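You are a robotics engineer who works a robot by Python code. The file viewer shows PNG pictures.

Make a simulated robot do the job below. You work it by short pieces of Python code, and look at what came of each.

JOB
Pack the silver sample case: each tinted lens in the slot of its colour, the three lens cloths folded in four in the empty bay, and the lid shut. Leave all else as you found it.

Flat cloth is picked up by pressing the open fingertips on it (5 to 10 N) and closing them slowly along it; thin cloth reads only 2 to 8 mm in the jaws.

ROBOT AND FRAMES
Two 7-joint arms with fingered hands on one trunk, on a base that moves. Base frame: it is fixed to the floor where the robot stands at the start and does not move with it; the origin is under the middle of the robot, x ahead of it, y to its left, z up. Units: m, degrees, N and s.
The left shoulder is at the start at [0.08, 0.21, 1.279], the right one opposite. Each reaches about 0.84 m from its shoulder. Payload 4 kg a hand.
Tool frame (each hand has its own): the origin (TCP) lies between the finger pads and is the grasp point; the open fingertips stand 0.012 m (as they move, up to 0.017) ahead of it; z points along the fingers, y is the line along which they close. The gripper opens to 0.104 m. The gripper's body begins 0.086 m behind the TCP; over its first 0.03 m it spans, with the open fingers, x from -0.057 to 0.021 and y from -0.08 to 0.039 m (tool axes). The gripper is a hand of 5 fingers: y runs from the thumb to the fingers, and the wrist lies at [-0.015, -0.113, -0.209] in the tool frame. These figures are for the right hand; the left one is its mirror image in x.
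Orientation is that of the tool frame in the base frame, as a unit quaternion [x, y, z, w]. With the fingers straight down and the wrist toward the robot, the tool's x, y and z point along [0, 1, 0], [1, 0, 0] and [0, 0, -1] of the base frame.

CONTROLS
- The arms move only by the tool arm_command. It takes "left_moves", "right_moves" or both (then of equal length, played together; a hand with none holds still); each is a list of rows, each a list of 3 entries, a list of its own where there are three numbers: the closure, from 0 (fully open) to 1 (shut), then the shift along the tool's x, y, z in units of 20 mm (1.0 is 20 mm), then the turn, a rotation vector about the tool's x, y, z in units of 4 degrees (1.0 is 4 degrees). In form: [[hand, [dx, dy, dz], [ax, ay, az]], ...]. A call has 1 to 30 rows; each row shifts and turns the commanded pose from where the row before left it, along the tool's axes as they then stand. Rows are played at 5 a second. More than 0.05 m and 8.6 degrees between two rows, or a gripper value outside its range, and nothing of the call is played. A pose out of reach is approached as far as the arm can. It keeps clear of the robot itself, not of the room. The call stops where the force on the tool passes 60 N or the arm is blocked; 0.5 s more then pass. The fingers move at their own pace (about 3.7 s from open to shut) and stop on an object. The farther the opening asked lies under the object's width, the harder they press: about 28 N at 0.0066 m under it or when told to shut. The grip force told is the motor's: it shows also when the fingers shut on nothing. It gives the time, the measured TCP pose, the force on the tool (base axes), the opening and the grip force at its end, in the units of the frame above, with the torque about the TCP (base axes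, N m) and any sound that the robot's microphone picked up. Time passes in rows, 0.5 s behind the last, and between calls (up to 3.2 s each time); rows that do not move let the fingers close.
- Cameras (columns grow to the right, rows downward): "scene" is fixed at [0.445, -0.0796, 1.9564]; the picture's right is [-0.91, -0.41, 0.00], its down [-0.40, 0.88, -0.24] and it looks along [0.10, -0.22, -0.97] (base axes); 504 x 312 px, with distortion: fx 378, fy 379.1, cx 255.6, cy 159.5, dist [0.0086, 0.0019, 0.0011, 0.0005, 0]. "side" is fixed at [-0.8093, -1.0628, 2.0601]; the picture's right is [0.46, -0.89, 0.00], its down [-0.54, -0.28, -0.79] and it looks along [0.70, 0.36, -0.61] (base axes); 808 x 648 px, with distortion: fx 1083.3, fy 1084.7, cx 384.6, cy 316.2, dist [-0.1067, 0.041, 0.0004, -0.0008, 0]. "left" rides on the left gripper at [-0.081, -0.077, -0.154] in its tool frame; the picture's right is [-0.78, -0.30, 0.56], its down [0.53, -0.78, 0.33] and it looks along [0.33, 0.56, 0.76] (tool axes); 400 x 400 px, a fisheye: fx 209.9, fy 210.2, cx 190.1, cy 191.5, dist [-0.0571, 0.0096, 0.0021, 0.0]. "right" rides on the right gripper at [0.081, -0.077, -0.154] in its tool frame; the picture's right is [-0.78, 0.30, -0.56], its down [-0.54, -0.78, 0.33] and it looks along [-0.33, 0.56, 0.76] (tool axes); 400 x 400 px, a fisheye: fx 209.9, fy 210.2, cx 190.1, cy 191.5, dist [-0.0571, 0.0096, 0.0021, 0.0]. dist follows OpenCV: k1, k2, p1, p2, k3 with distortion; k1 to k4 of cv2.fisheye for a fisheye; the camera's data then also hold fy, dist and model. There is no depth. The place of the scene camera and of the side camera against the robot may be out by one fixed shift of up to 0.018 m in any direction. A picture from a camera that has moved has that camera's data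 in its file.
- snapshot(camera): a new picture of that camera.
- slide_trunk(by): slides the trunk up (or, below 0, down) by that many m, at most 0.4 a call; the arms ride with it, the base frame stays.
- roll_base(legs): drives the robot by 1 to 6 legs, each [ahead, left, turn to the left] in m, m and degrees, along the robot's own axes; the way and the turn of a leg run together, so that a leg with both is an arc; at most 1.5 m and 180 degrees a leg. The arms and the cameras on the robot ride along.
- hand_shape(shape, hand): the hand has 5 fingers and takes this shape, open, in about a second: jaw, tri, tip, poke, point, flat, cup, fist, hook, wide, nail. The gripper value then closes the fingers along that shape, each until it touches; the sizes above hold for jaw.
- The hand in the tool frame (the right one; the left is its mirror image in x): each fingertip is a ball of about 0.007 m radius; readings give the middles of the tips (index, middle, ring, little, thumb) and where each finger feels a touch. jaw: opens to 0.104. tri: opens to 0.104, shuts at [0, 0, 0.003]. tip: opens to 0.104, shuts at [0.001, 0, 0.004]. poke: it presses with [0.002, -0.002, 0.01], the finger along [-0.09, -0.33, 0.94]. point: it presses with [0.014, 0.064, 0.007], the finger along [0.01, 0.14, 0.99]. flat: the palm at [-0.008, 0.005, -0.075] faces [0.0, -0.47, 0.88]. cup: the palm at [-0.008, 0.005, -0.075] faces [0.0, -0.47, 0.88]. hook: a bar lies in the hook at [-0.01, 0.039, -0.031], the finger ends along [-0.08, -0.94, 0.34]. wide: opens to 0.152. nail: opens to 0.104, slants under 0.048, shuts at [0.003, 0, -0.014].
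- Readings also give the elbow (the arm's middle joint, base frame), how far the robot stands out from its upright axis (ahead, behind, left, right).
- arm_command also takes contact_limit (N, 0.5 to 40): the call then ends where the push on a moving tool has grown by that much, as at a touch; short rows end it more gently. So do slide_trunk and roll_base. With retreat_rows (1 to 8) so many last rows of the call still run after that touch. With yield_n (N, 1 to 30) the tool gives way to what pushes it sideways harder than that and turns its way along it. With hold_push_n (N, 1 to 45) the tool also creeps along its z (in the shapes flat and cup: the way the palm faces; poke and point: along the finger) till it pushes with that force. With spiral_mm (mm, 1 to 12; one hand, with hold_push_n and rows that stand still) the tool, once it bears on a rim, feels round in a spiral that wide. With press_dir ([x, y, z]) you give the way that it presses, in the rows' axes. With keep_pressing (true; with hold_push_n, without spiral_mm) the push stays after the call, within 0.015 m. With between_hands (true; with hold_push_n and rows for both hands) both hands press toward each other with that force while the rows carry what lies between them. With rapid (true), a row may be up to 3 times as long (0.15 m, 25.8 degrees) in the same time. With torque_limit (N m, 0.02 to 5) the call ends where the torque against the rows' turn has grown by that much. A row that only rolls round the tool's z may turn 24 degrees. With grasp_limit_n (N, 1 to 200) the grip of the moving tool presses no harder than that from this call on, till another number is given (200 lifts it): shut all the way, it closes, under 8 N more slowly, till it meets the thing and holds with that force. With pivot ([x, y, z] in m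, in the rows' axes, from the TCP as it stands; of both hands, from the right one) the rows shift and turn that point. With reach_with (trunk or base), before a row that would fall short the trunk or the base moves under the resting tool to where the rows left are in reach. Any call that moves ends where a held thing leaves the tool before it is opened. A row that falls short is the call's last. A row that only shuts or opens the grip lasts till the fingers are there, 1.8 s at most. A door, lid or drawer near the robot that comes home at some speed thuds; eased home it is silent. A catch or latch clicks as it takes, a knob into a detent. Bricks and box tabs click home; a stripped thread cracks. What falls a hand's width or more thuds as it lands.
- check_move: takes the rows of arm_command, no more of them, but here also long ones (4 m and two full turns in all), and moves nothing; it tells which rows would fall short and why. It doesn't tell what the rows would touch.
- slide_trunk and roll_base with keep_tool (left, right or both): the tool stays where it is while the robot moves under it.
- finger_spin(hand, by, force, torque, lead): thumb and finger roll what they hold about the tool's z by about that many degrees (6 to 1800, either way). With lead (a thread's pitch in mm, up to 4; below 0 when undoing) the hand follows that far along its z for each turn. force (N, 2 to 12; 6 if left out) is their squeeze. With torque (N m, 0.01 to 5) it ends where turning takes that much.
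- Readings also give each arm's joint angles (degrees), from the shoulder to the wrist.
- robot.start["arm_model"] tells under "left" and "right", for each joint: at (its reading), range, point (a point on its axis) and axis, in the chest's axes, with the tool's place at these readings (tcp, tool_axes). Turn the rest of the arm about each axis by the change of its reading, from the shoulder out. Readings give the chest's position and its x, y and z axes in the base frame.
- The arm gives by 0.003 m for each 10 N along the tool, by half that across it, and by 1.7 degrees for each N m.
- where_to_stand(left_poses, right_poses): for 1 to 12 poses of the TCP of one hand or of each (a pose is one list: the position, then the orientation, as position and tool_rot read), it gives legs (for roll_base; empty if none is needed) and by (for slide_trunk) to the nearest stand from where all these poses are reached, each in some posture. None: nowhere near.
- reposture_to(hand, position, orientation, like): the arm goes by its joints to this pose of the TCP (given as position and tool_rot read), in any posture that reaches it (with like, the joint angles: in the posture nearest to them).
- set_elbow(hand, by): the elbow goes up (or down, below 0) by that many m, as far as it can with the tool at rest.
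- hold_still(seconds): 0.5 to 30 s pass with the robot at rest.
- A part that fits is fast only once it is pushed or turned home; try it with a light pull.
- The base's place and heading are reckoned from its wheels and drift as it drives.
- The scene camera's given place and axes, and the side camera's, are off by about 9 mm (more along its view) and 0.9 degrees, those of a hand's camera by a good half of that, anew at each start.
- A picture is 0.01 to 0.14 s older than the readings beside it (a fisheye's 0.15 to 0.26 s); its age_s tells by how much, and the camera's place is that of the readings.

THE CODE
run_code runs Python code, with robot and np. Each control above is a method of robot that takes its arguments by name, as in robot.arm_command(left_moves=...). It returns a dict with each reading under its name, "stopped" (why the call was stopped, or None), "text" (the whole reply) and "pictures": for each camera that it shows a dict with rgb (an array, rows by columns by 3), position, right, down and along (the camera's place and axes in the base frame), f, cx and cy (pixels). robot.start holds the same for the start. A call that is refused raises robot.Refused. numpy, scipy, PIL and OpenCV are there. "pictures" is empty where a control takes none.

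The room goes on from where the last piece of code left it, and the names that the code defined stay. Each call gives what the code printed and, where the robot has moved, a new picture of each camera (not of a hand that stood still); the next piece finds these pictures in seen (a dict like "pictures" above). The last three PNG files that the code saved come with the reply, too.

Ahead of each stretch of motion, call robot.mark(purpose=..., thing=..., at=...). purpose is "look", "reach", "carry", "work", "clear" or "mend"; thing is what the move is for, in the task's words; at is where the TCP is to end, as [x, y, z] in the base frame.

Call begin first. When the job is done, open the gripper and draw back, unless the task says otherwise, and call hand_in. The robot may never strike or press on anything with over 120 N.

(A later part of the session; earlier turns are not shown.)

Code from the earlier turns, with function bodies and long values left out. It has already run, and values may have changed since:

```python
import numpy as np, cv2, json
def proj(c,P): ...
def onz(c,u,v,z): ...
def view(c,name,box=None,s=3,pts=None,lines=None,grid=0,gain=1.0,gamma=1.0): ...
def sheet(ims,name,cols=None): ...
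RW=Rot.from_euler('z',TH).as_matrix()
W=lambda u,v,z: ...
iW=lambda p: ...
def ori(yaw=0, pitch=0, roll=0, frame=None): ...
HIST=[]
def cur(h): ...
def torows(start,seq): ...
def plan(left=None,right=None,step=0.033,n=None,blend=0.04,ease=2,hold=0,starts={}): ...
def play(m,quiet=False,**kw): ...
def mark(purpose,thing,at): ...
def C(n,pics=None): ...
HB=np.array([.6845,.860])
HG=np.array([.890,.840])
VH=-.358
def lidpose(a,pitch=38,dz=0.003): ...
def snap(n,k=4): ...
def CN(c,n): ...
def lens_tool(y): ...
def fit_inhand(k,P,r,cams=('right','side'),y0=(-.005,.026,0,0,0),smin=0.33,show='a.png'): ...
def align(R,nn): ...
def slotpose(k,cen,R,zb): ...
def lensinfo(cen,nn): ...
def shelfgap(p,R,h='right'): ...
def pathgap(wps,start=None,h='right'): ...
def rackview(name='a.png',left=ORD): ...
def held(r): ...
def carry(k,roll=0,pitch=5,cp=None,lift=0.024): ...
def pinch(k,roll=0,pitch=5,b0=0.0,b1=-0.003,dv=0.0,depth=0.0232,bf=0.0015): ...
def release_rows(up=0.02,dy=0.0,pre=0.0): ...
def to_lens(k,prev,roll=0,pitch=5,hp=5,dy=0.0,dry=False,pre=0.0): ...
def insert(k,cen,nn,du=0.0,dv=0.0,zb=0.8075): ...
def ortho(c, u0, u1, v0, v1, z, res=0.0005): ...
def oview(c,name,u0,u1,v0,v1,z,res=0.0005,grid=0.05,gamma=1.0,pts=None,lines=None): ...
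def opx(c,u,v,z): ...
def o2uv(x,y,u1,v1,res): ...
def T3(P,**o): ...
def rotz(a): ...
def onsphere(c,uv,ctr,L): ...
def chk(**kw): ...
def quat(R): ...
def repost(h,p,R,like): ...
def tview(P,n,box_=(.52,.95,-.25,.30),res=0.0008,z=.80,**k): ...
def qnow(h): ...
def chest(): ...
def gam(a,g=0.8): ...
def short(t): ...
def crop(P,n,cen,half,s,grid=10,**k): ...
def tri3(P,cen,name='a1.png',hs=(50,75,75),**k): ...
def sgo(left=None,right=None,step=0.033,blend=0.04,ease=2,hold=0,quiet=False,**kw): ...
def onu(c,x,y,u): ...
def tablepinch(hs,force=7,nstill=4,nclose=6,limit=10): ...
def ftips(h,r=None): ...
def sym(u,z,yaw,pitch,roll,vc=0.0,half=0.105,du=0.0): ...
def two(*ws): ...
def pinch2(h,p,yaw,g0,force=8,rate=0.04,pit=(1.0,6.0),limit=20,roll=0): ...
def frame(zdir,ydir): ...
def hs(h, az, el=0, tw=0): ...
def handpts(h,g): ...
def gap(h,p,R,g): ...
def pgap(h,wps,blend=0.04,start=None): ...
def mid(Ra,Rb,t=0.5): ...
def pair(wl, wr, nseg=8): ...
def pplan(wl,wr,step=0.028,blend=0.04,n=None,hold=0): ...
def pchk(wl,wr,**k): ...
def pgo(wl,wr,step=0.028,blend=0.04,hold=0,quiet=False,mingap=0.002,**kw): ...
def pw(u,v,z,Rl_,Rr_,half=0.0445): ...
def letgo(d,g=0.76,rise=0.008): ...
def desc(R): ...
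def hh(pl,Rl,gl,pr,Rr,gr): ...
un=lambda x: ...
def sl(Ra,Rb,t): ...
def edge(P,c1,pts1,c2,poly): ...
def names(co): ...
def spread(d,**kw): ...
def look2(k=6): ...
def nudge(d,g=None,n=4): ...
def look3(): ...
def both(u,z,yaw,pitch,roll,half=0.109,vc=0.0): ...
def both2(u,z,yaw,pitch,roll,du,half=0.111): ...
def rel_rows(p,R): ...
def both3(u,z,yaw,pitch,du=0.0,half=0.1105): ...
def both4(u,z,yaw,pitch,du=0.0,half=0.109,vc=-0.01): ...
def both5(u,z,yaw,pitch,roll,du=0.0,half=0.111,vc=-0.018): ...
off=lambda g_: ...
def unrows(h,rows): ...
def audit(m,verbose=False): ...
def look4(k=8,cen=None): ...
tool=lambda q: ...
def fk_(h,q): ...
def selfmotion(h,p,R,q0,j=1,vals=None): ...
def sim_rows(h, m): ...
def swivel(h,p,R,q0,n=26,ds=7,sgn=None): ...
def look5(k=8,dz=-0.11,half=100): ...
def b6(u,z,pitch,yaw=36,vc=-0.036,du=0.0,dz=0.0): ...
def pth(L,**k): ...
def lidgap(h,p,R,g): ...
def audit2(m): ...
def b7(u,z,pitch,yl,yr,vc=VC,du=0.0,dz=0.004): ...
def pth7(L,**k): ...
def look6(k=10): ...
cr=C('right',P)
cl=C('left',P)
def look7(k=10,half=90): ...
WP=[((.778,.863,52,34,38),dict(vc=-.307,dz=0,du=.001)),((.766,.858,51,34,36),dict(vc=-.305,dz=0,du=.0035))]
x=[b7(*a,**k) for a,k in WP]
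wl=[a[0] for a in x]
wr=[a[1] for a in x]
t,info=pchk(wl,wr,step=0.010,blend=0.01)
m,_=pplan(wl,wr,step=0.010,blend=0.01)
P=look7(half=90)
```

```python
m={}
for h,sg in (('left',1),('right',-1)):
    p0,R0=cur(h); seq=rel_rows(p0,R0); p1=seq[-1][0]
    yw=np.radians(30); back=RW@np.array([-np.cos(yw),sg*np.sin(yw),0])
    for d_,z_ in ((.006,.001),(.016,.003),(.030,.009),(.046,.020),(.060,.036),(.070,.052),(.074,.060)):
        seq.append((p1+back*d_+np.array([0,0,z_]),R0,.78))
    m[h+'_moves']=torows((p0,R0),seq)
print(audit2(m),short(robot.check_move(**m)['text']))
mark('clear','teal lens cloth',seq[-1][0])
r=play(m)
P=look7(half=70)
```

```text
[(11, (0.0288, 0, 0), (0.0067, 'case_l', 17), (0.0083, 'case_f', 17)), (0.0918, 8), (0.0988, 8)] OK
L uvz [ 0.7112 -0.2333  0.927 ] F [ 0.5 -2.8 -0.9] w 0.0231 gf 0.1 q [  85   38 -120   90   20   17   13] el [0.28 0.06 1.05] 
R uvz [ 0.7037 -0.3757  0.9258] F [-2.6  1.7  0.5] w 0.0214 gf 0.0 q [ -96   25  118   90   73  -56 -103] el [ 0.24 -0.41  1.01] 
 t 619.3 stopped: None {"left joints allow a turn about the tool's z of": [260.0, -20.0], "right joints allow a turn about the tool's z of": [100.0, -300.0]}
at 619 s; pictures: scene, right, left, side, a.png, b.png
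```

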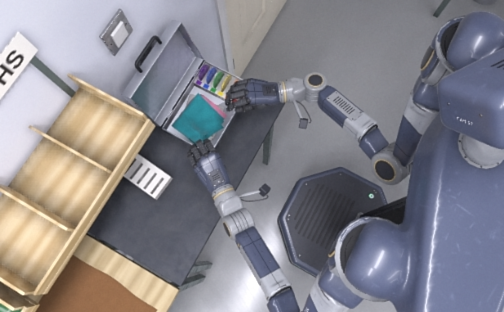

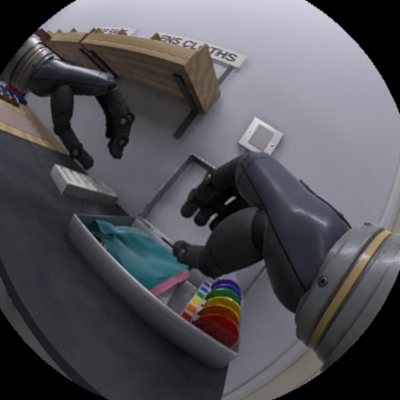

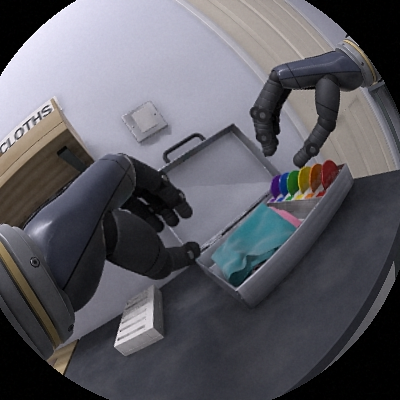

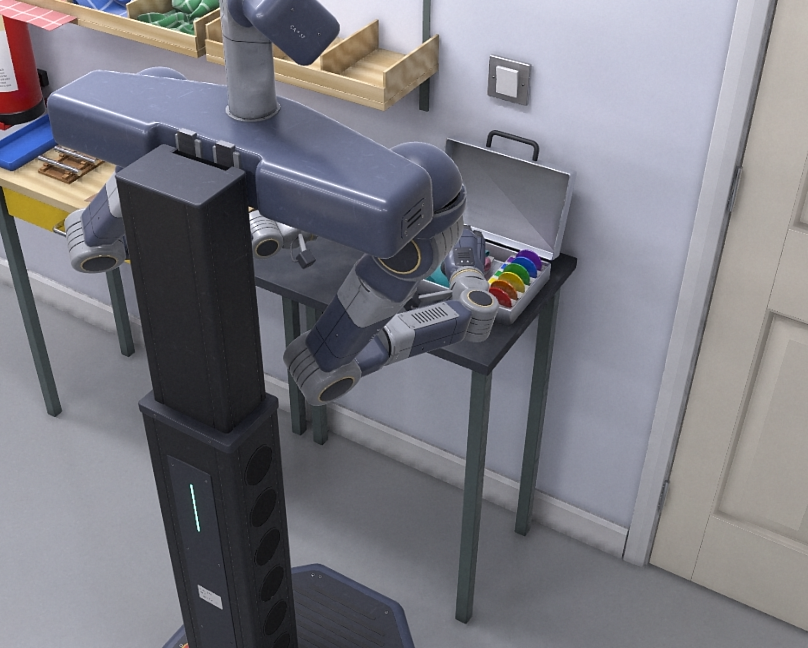

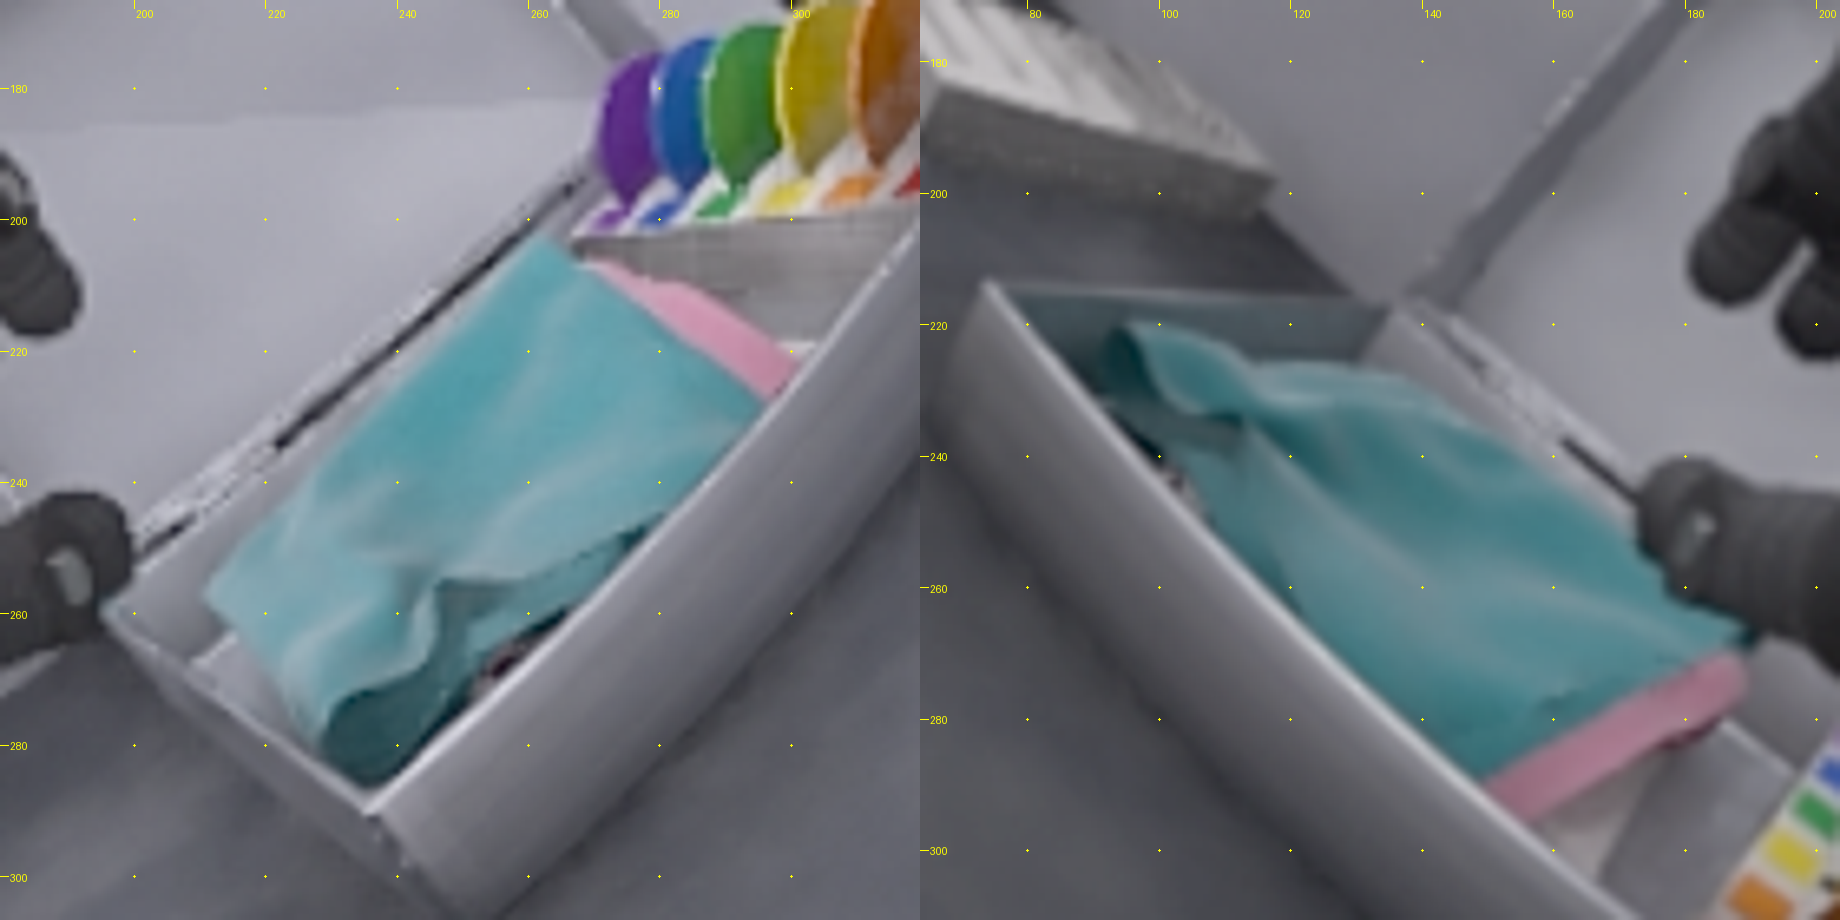

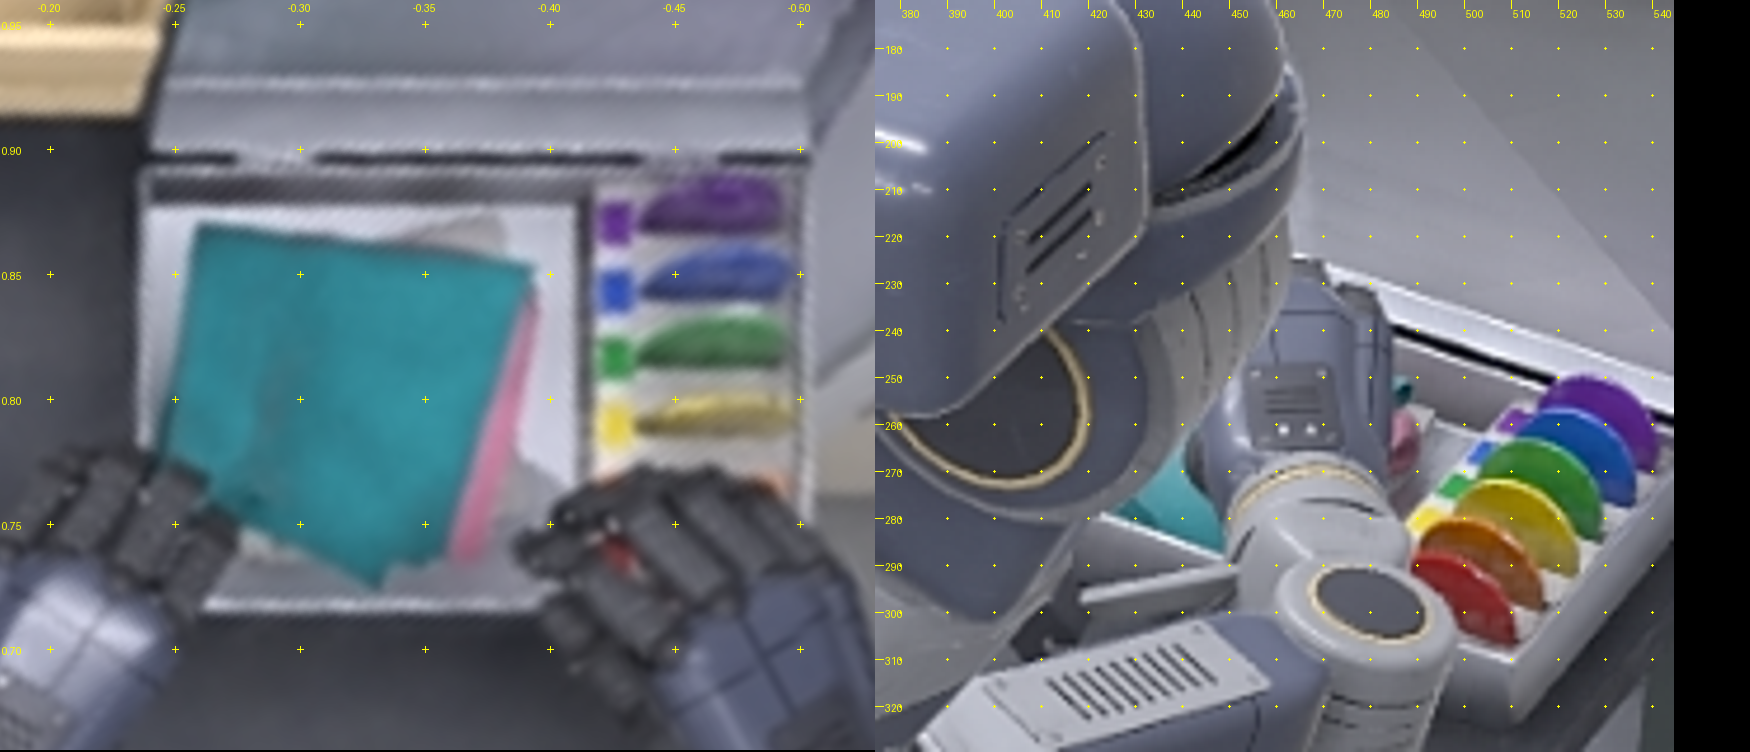

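```python
P={n_:snap(n_,16) for n_ in ['left','right','scene','side']}
cs_=C('scene',P); sq=lambda u,v:tuple(proj(cs_,[W(u,v,.84)])[0])
print('back right',T3(P,left=(262,202.5),scene=sq(.853,-.393)),T3(P,side=(488,251),scene=sq(.853,-.393)))
print('back left',T3(P,left=(210.5,257.5),scene=sq(.87,-.258)))
print('front-left loop top',T3(P,left=(231,274),right=(94,220)))
print('wrinkle',T3(P,left=(246,255),right=(112.5,233)))
print('loop2',T3(P,left=(243,268),right=(105,233.5)))
sheet([view(C('left',P),None,box=(200,195,310,300),s=8.5,grid=10,gamma=0.6),view(C('right',P),None,box=(80,205,195,305),s=8.2,grid=10,gamma=0.55)],'a.png')
tview(P,'scene',box_=(.70,.91,-.44,-.22),res=0.00025,z=.83,gamma=.7).save('b.png')
```

```text
back right (array([ 0.8483, -0.3902,  0.8518]), array([0.0011, 0.0011])) (array([ 0.8489, -0.3894,  0.8516]), array([0.0001, 0.0001]))
back left (array([ 0.8748, -0.2609,  0.8272]), array([0.0003, 0.0003]))
front-left loop top (array([ 0.7542, -0.2512,  0.838 ]), array([0.0006, 0.0006]))
wrinkle (array([ 0.7636, -0.2835,  0.84  ]), array([0., 0.]))
loop2 (array([ 0.7672, -0.271 ,  0.8273]), array([0.0009, 0.0009]))
at 619 s; pictures: a.png, b.png
```

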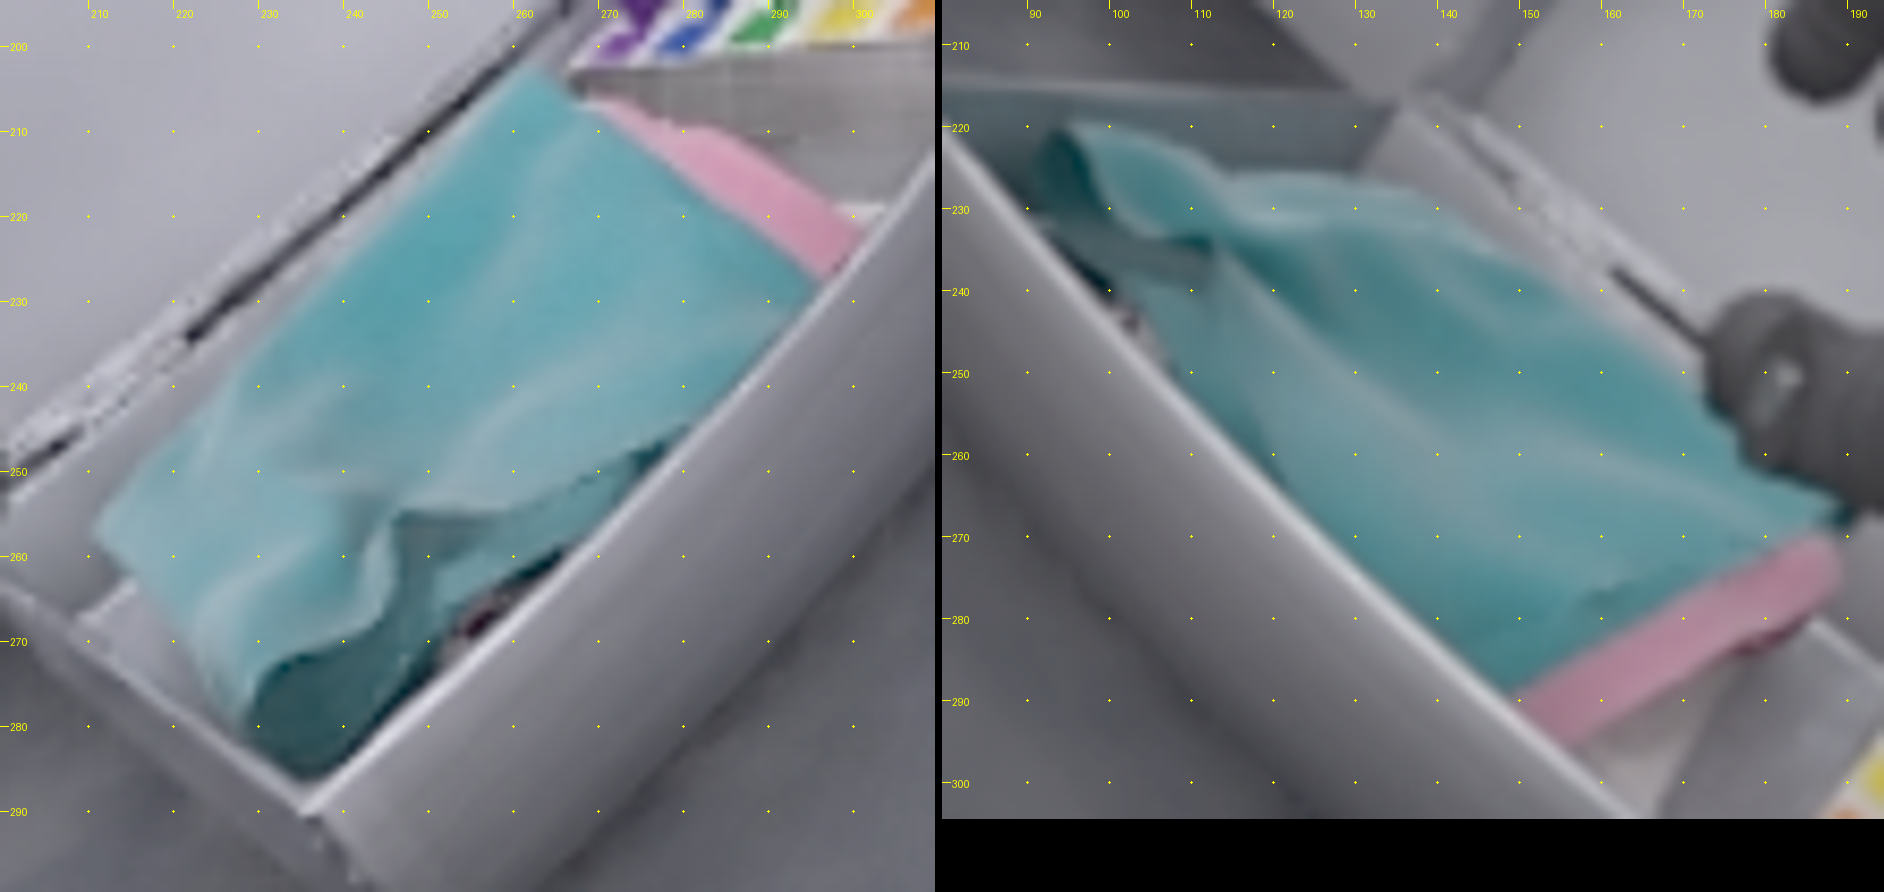

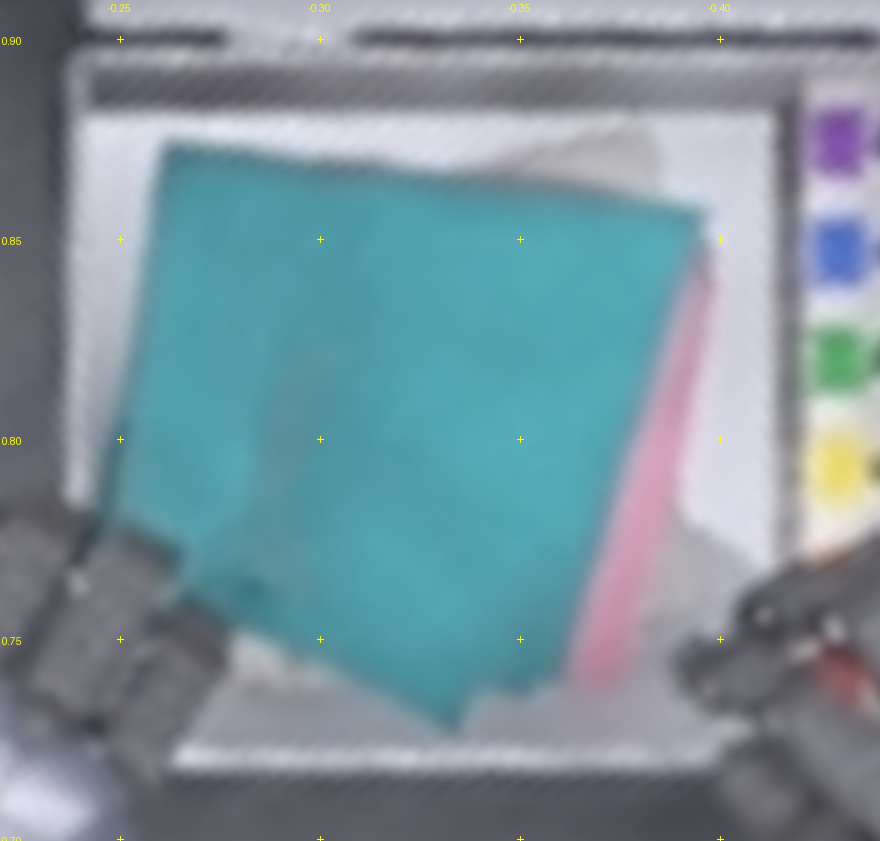

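```python
print(HG,HB,VH)
for a in (106,90,60,30,0):
    p,R=lidpose(a); print(a,np.round(iW(p),4),np.round(RW.T@R[:,2],2),np.round(RW.T@R[:,1],2))
for i,r_ in enumerate(HIST):
    if 'right_position' in r_ and r_.get('clock',0)<80:
        q=iW(np.array(r_['right_position']))
        if abs(q[1]+.358)<.03: print(i,r_.get('clock'),np.round(q,4),r_['right_width'],r_['right_finger_force'],r_['right_force'],r_['robot x, y, heading'],np.round(r_['right_joint angles']),r_.get('sound'))
p,R=lidpose(106)
sheet([crop(P,'left',p,40,11,gamma=.8,pts=[p]),crop(P,'side',p,50,8.8,pts=[p])],'a.png')
sheet([crop(P,'scene',p,35,12,pts=[p])],'b.png')
```

```text
[0.89 0.84] [0.6845 0.86  ] -0.358
106 [ 0.9677 -0.358   1.0297] [ 0.62 -0.   -0.79] [0.79 0.   0.62]
90 [ 0.9118 -0.358   1.0431] [ 0.62 -0.   -0.79] [0.79 0.   0.62]
60 [ 0.8064 -0.358   1.0256] [ 0.62 -0.   -0.79] [0.79 0.   0.62]
30 [ 0.7239 -0.358   0.9577] [ 0.62 -0.   -0.79] [0.79 0.   0.62]
0 [ 0.6863 -0.358   0.8576] [ 0.62 -0.   -0.79] [0.79 0.   0.62]
1 5.6 [ 0.651  -0.3556  0.9262] 0.0316 0.1 [2.7, -1.6, 2.0] [0.2839, -0.0748, -4.6] [ 88. -33. -15. 115.  68. -74. -93.] None
2 7.2 [ 0.6865 -0.3582  0.8572] 0.0279 0.1 [-1.8, -0.6, 1.3] [0.2838, -0.0748, -4.6] [  90.  -28.  -21.   99.   71.  -64. -102.] None
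3 9.5 [ 0.6874 -0.3579  0.8575] 0.002 9.8 [2.0, -1.3, 2.3] [0.2838, -0.0748, -4.6] [  89.  -28.  -21.   99.   71.  -64. -102.] None
4 11.9 [ 0.7468 -0.3584  0.9831] 0.0031 10.0 [0.7, 0.9, -2.5] [0.2838, -0.0748, -4.6] [ 89. -21. -42. 117.  50. -58. -67.] None
5 14.4 [ 0.8926 -0.359   1.0471] 0.002 9.9 [-2.0, 3.1, -1.6] [0.2838, -0.0748, -4.6] [ 63.  25. -55. 101.  25. -39.  -2.] None
6 15.9 [ 0.9062 -0.3588  1.0465] 0.0014 10.6 [0.4, -0.9, 3.7] [0.2838, -0.0748, -4.6] [ 60.  28. -54.  98.  24. -38.  -1.] None
7 18.8 [ 0.9682 -0.3583  1.0337] 0.0 10.2 [-0.2, 0.3, 8.7] [0.2838, -0.0748, -4.6] [ 49.  36. -49.  83.  22. -30.   6.] None
8 22.2 [ 0.7597 -0.3682  0.985 ] 0.0201 0.0 [0.2, 1.1, 1.7] [0.2838, -0.0748, -4.6] [ 72.  25. -56. 112.  28. -82.  -2.] None
at 619 s; pictures: a.png, b.png
```

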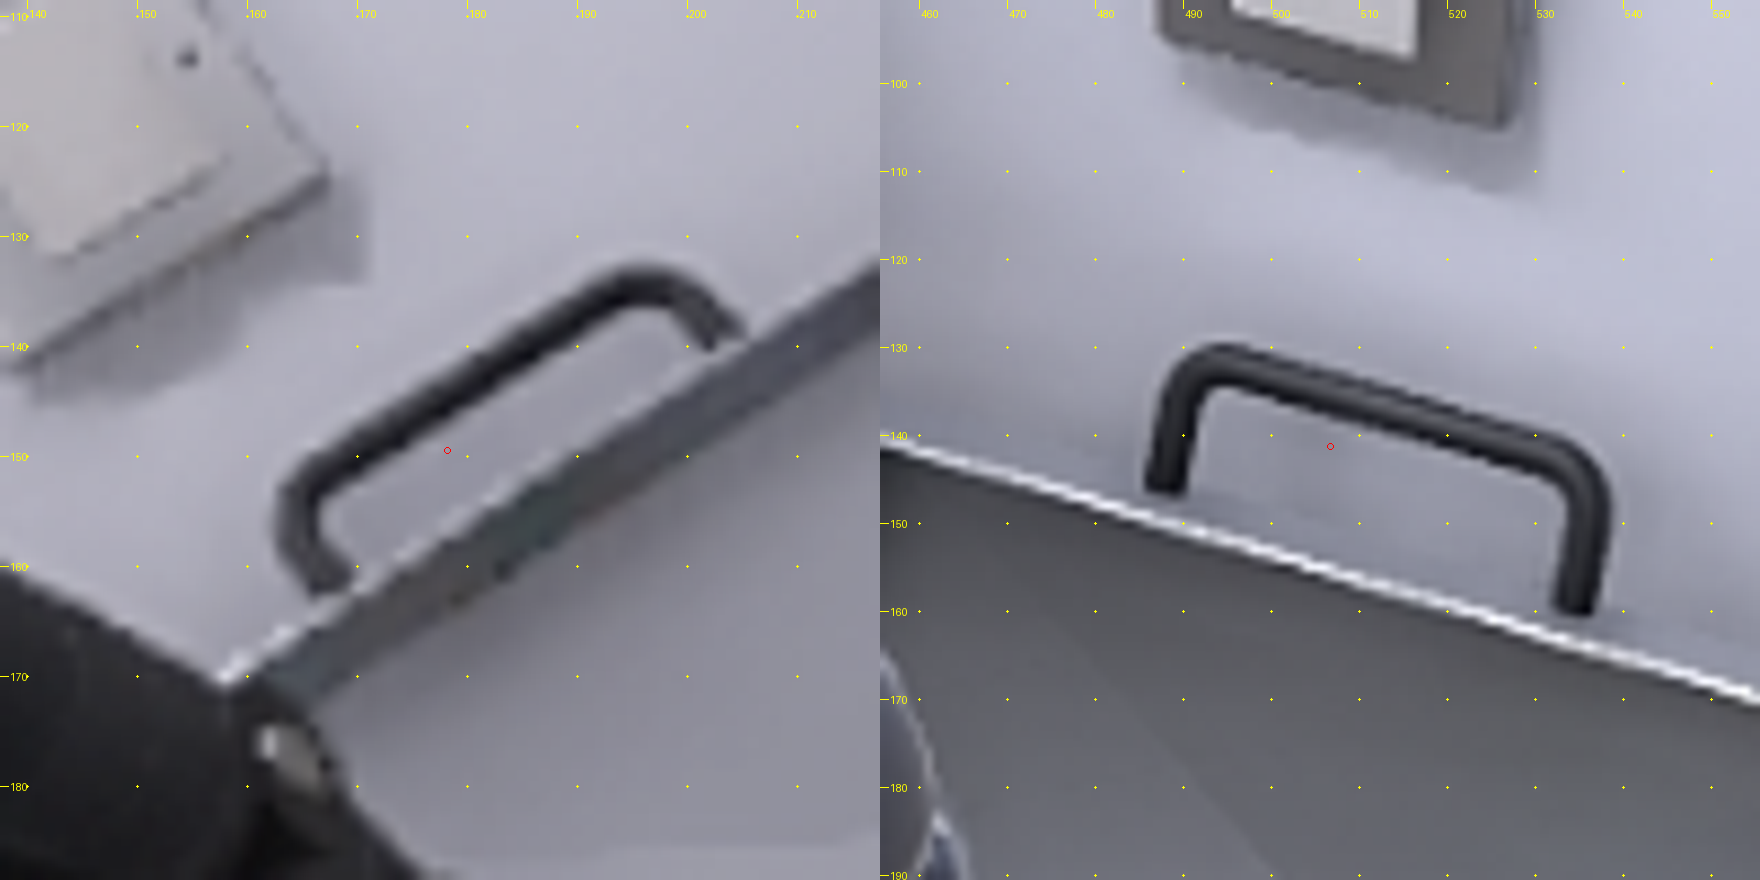

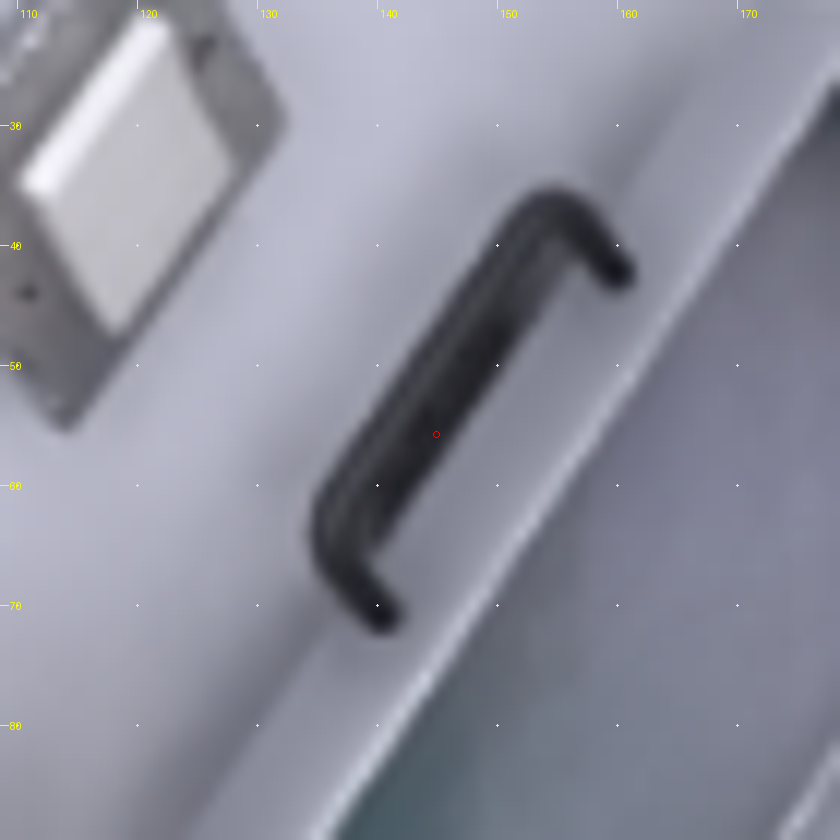

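```python
print(T3(P,side=(513.5,137),scene=(144,50)),T3(P,left=(181,143),side=(513.5,137),scene=(144,50)))
HG2=np.array([.893,.842]); RAD=0.2075
a_shut=np.degrees(np.arctan2(.8599-.842,.893-.6855)); a_open=np.degrees(np.arctan2(1.0365-.842,.893-.9663)); print(a_shut,a_open)
VH2=-0.360
def lp(a,pitch=38,dz=0.003):
    t=np.radians(a); R=ori(0,pitch); return W(HG2[0]-RAD*np.cos(t),VH2,HG2[1]+RAD*np.sin(t))+R[:,2]*dz,R
pH,RH=lp(a_open,dz=0.001); pH=pH-RH[:,1]*0.002
wr=[(W(.79,-.365,1.03),ori(12,44,0),.76),(pH-RH[:,2]*0.055-RH[:,1]*0.003,RH,.76),(pH-RH[:,2]*0.022,RH,.77)]
wl=[(W(.66,-.14,.97),ori(-30,40,0),.6),(W(.60,-.06,1.0),ori(-25,25,0),.5)]
m=plan(left=wl,right=wr,step=0.03); print(audit2(m),chk(left=wl,right=wr,step=0.03))
full=wr+[(pH,RH,.77)]+[(*lp(a),1) for a in (95,80,65,50,35,20,a_shut)]
print(chk(left=wl,right=full))
print(gap('right',pH,RH,.77),np.round(iW(pH),4))
```

```text
(array([ 0.9743, -0.3684,  1.0388]), array([0.0002, 0.0002])) (array([ 0.9723, -0.3704,  1.0399]), array([0.0036, 0.001 , 0.0028]))
4.930417881635131 110.64960770220958
[(13, (0.1065, 0, 0), (0.0709, 'case_l', 16), (0.0139, 'wall', 0)), (0.1756, 8), (0.0033, 16)] 13 rows: every row is in reach
24 rows: every row is in reach
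(0.0004, 'wall', 0) [ 0.9652 -0.36    1.0341]
at 619 s; pictures: scene, side
```

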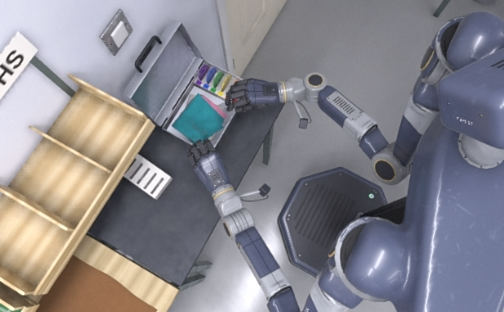

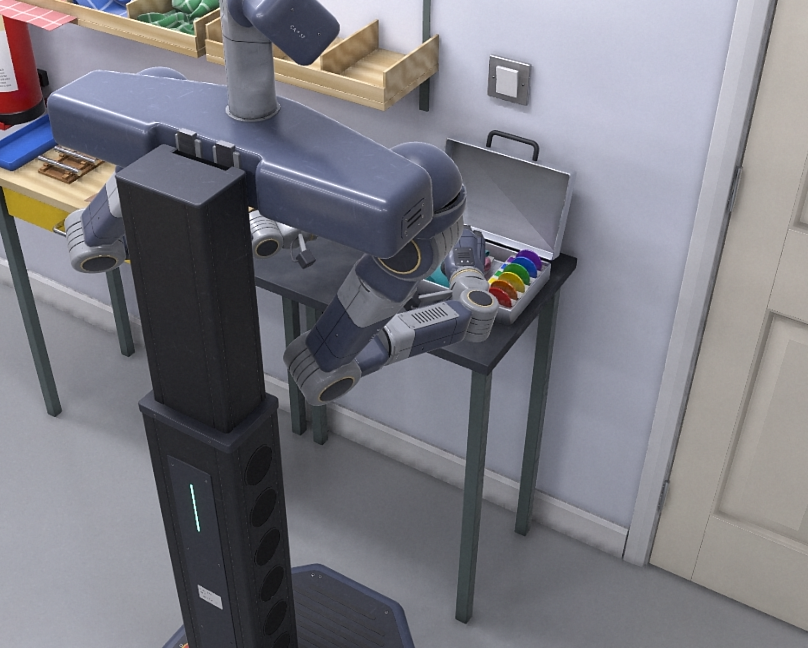

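```python
RH=ori(0,52,0); pB=W(.973,-.361,1.039)
wr=[(W(.80,-.365,1.025),ori(14,52,0),.76),(pB-RH[:,2]*0.075,RH,.76),(pB-RH[:,2]*0.035,RH,.76)]
m=plan(left=wl,right=wr,step=0.03); print(audit2(m),chk(left=wl,right=wr,step=0.03))
mark('reach','lid of the sample case, its handle',pB)
r=sgo(left=wl,right=wr,step=0.03)
P={n_:snap(n_,10) for n_ in ['right','scene','side']}
sheet([crop(P,'right',pB,60,7.5,gamma=.7,pts=[pB]),crop(P,'side',pB,50,8.8,pts=[pB])],'a.png')
```

```text
[(13, (0.1065, 0, 0), (0.0709, 'case_l', 16), (0.0224, 'wall', 0)), (0.1756, 8), (0.0074, 16)] 13 rows: every row is in reach
L uvz [ 0.6006 -0.061   1.0005] F [-0.6 -2.6 -1.8] w 0.0513 gf 0.2 q [ 103   88 -125  121   36    0   32] el [0.2  0.16 1.28] 
R uvz [ 0.9458 -0.3615  1.0614] F [-2.1 -0.9  1.3] w 0.0235 gf 0.1 q [ -52   54   68   60   52   -3 -100] el [ 0.41 -0.35  1.1 ] 
 t 623.1 stopped: None {"left joints allow a turn about the tool's z of": [20.0, -10.0], "right joints allow a turn about the tool's z of": [100.0, -160.0]}
at 623 s; pictures: scene, right, left, side, a.png
```

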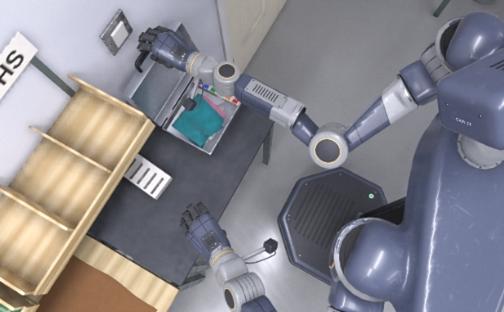

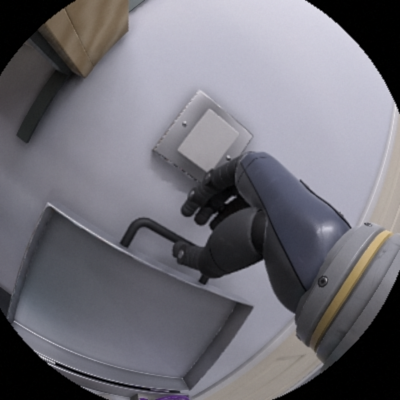

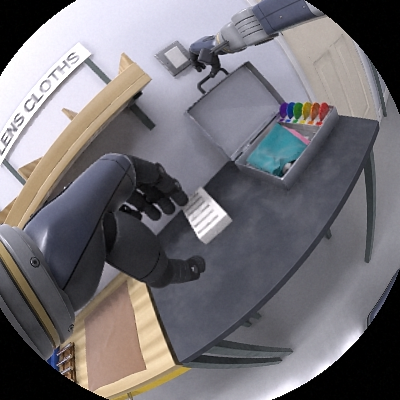

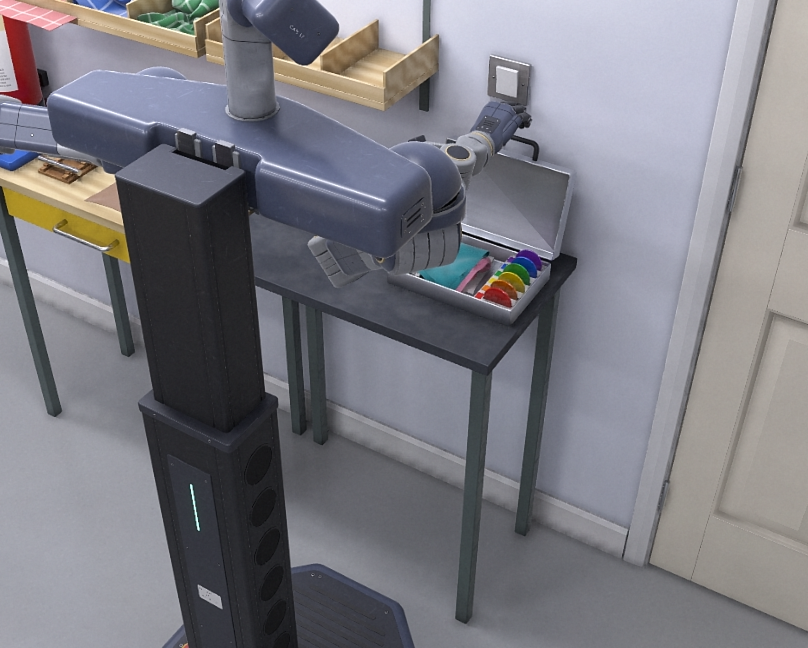

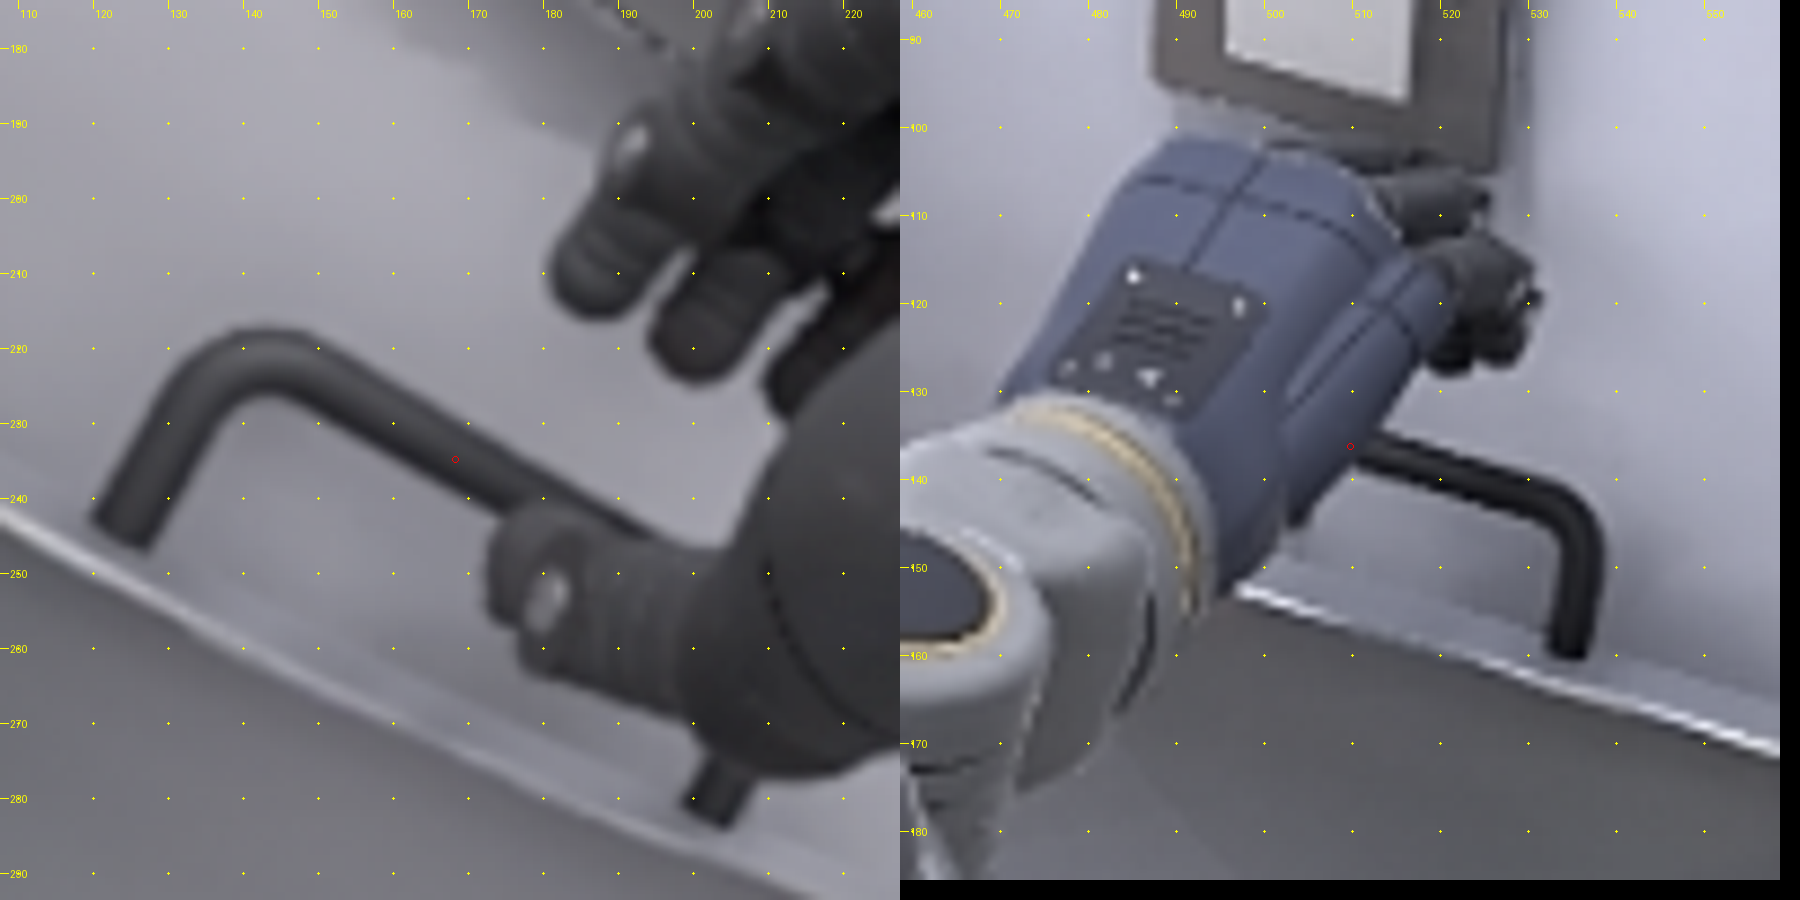

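```python
for nm,a,b,c in (('footL',(123.5,245),(488,146),(140.5,71)),('footR',(201.5,282),(534.5,160),(160,42.5)),('bendL',(141,222),(492,132.5),(135.5,64))):
    print(nm,T3(P,right=a,side=b,scene=c),T3(P,right=a,scene=c),T3(P,side=b,scene=c))
print('plate',T3(P,right=(152,151),side=(487.5,95),scene=(114,55)))
print('table back corner',T3(P,side=(577,258),scene=(218,52)))
```

```text
footL (array([ 0.9633, -0.3215,  1.0096]), array([0.0031, 0.0011, 0.0022])) (array([ 0.9657, -0.3228,  1.0071]), array([0.0024, 0.0024])) (array([ 0.9646, -0.3197,  1.0091]), array([0., 0.]))
footR (array([ 0.9618, -0.4219,  1.0106]), array([0.0026, 0.0001, 0.0027])) (array([ 0.9616, -0.4217,  1.0109]), array([0.0026, 0.0026])) (array([ 0.9646, -0.4207,  1.0086]), array([0.0001, 0.0001]))
bendL (array([ 0.971 , -0.3248,  1.0374]), array([0.0037, 0.0012, 0.0028])) (array([ 0.9731, -0.326 ,  1.0358]), array([0.0031, 0.0031])) (array([ 0.973 , -0.3226,  1.0362]), array([0.0001, 0.0001]))
plate (array([ 0.9963, -0.2985,  1.1011]), array([0.0024, 0.0017, 0.0014]))
table back corner (array([ 0.8706, -0.5508,  0.8712]), array([0.0172, 0.0172]))
at 623 s; pictures: none, as the robot has not moved
```

```python
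pr,Rr=cur('right'); pB=W(.972,-.361,1.039); pT=pB+RH[:,2]*0.002
seq=[(pr+(pT-pr)*t,RH,.76) for t in (.15,.4,.65,.87,1)]+[(pT,RH,g_) for g_ in (.84,.92,1,1,1)]
m={'right_moves':torows((pr,Rr),seq)}
r=play(m,grasp_limit_n=10); print(r['right_fingertips'],[k for k in r if 'touch' in k])
P={n_:snap(n_,6) for n_ in ['right','side']}
sheet([crop(P,'right',pB,50,9,gamma=.6,pts=[pB]),crop(P,'side',pB,50,8.8,pts=[pB])],'a.png')
```

```text
R uvz [ 0.9732 -0.361   1.0368] F [-3.2  0.7  2. ] w 0.0054 gf 10.0 q [-37  48  39  48  57   8 -85] el [ 0.44 -0.41  1.06] {'right_touch': [[0.0072, 0.0029, -0.0044], None, [-0.0274, 0.002, -0.0023], [-0.0434, 0.0021, -0.0099], [0.0004, -0.0062, -0.0044]]}
 t 627.9 stopped: None {'left_mean force': [-0.86, -3.63, -2.23], 'right_mean force': [-2.61, 1.63, 1.9], "right joints allow a turn about the tool's z of": [70.0, -130.0]}
[[0.006, 0.0053, 0.0029], [-0.0109, 0.0072, 0.0019], [-0.0269, 0.007, -0.0004], [-0.0428, 0.0063, -0.0116], [0.0002, -0.009, 0.0018]] ['right_touch']
at 628 s; pictures: scene, right, side, a.png
```

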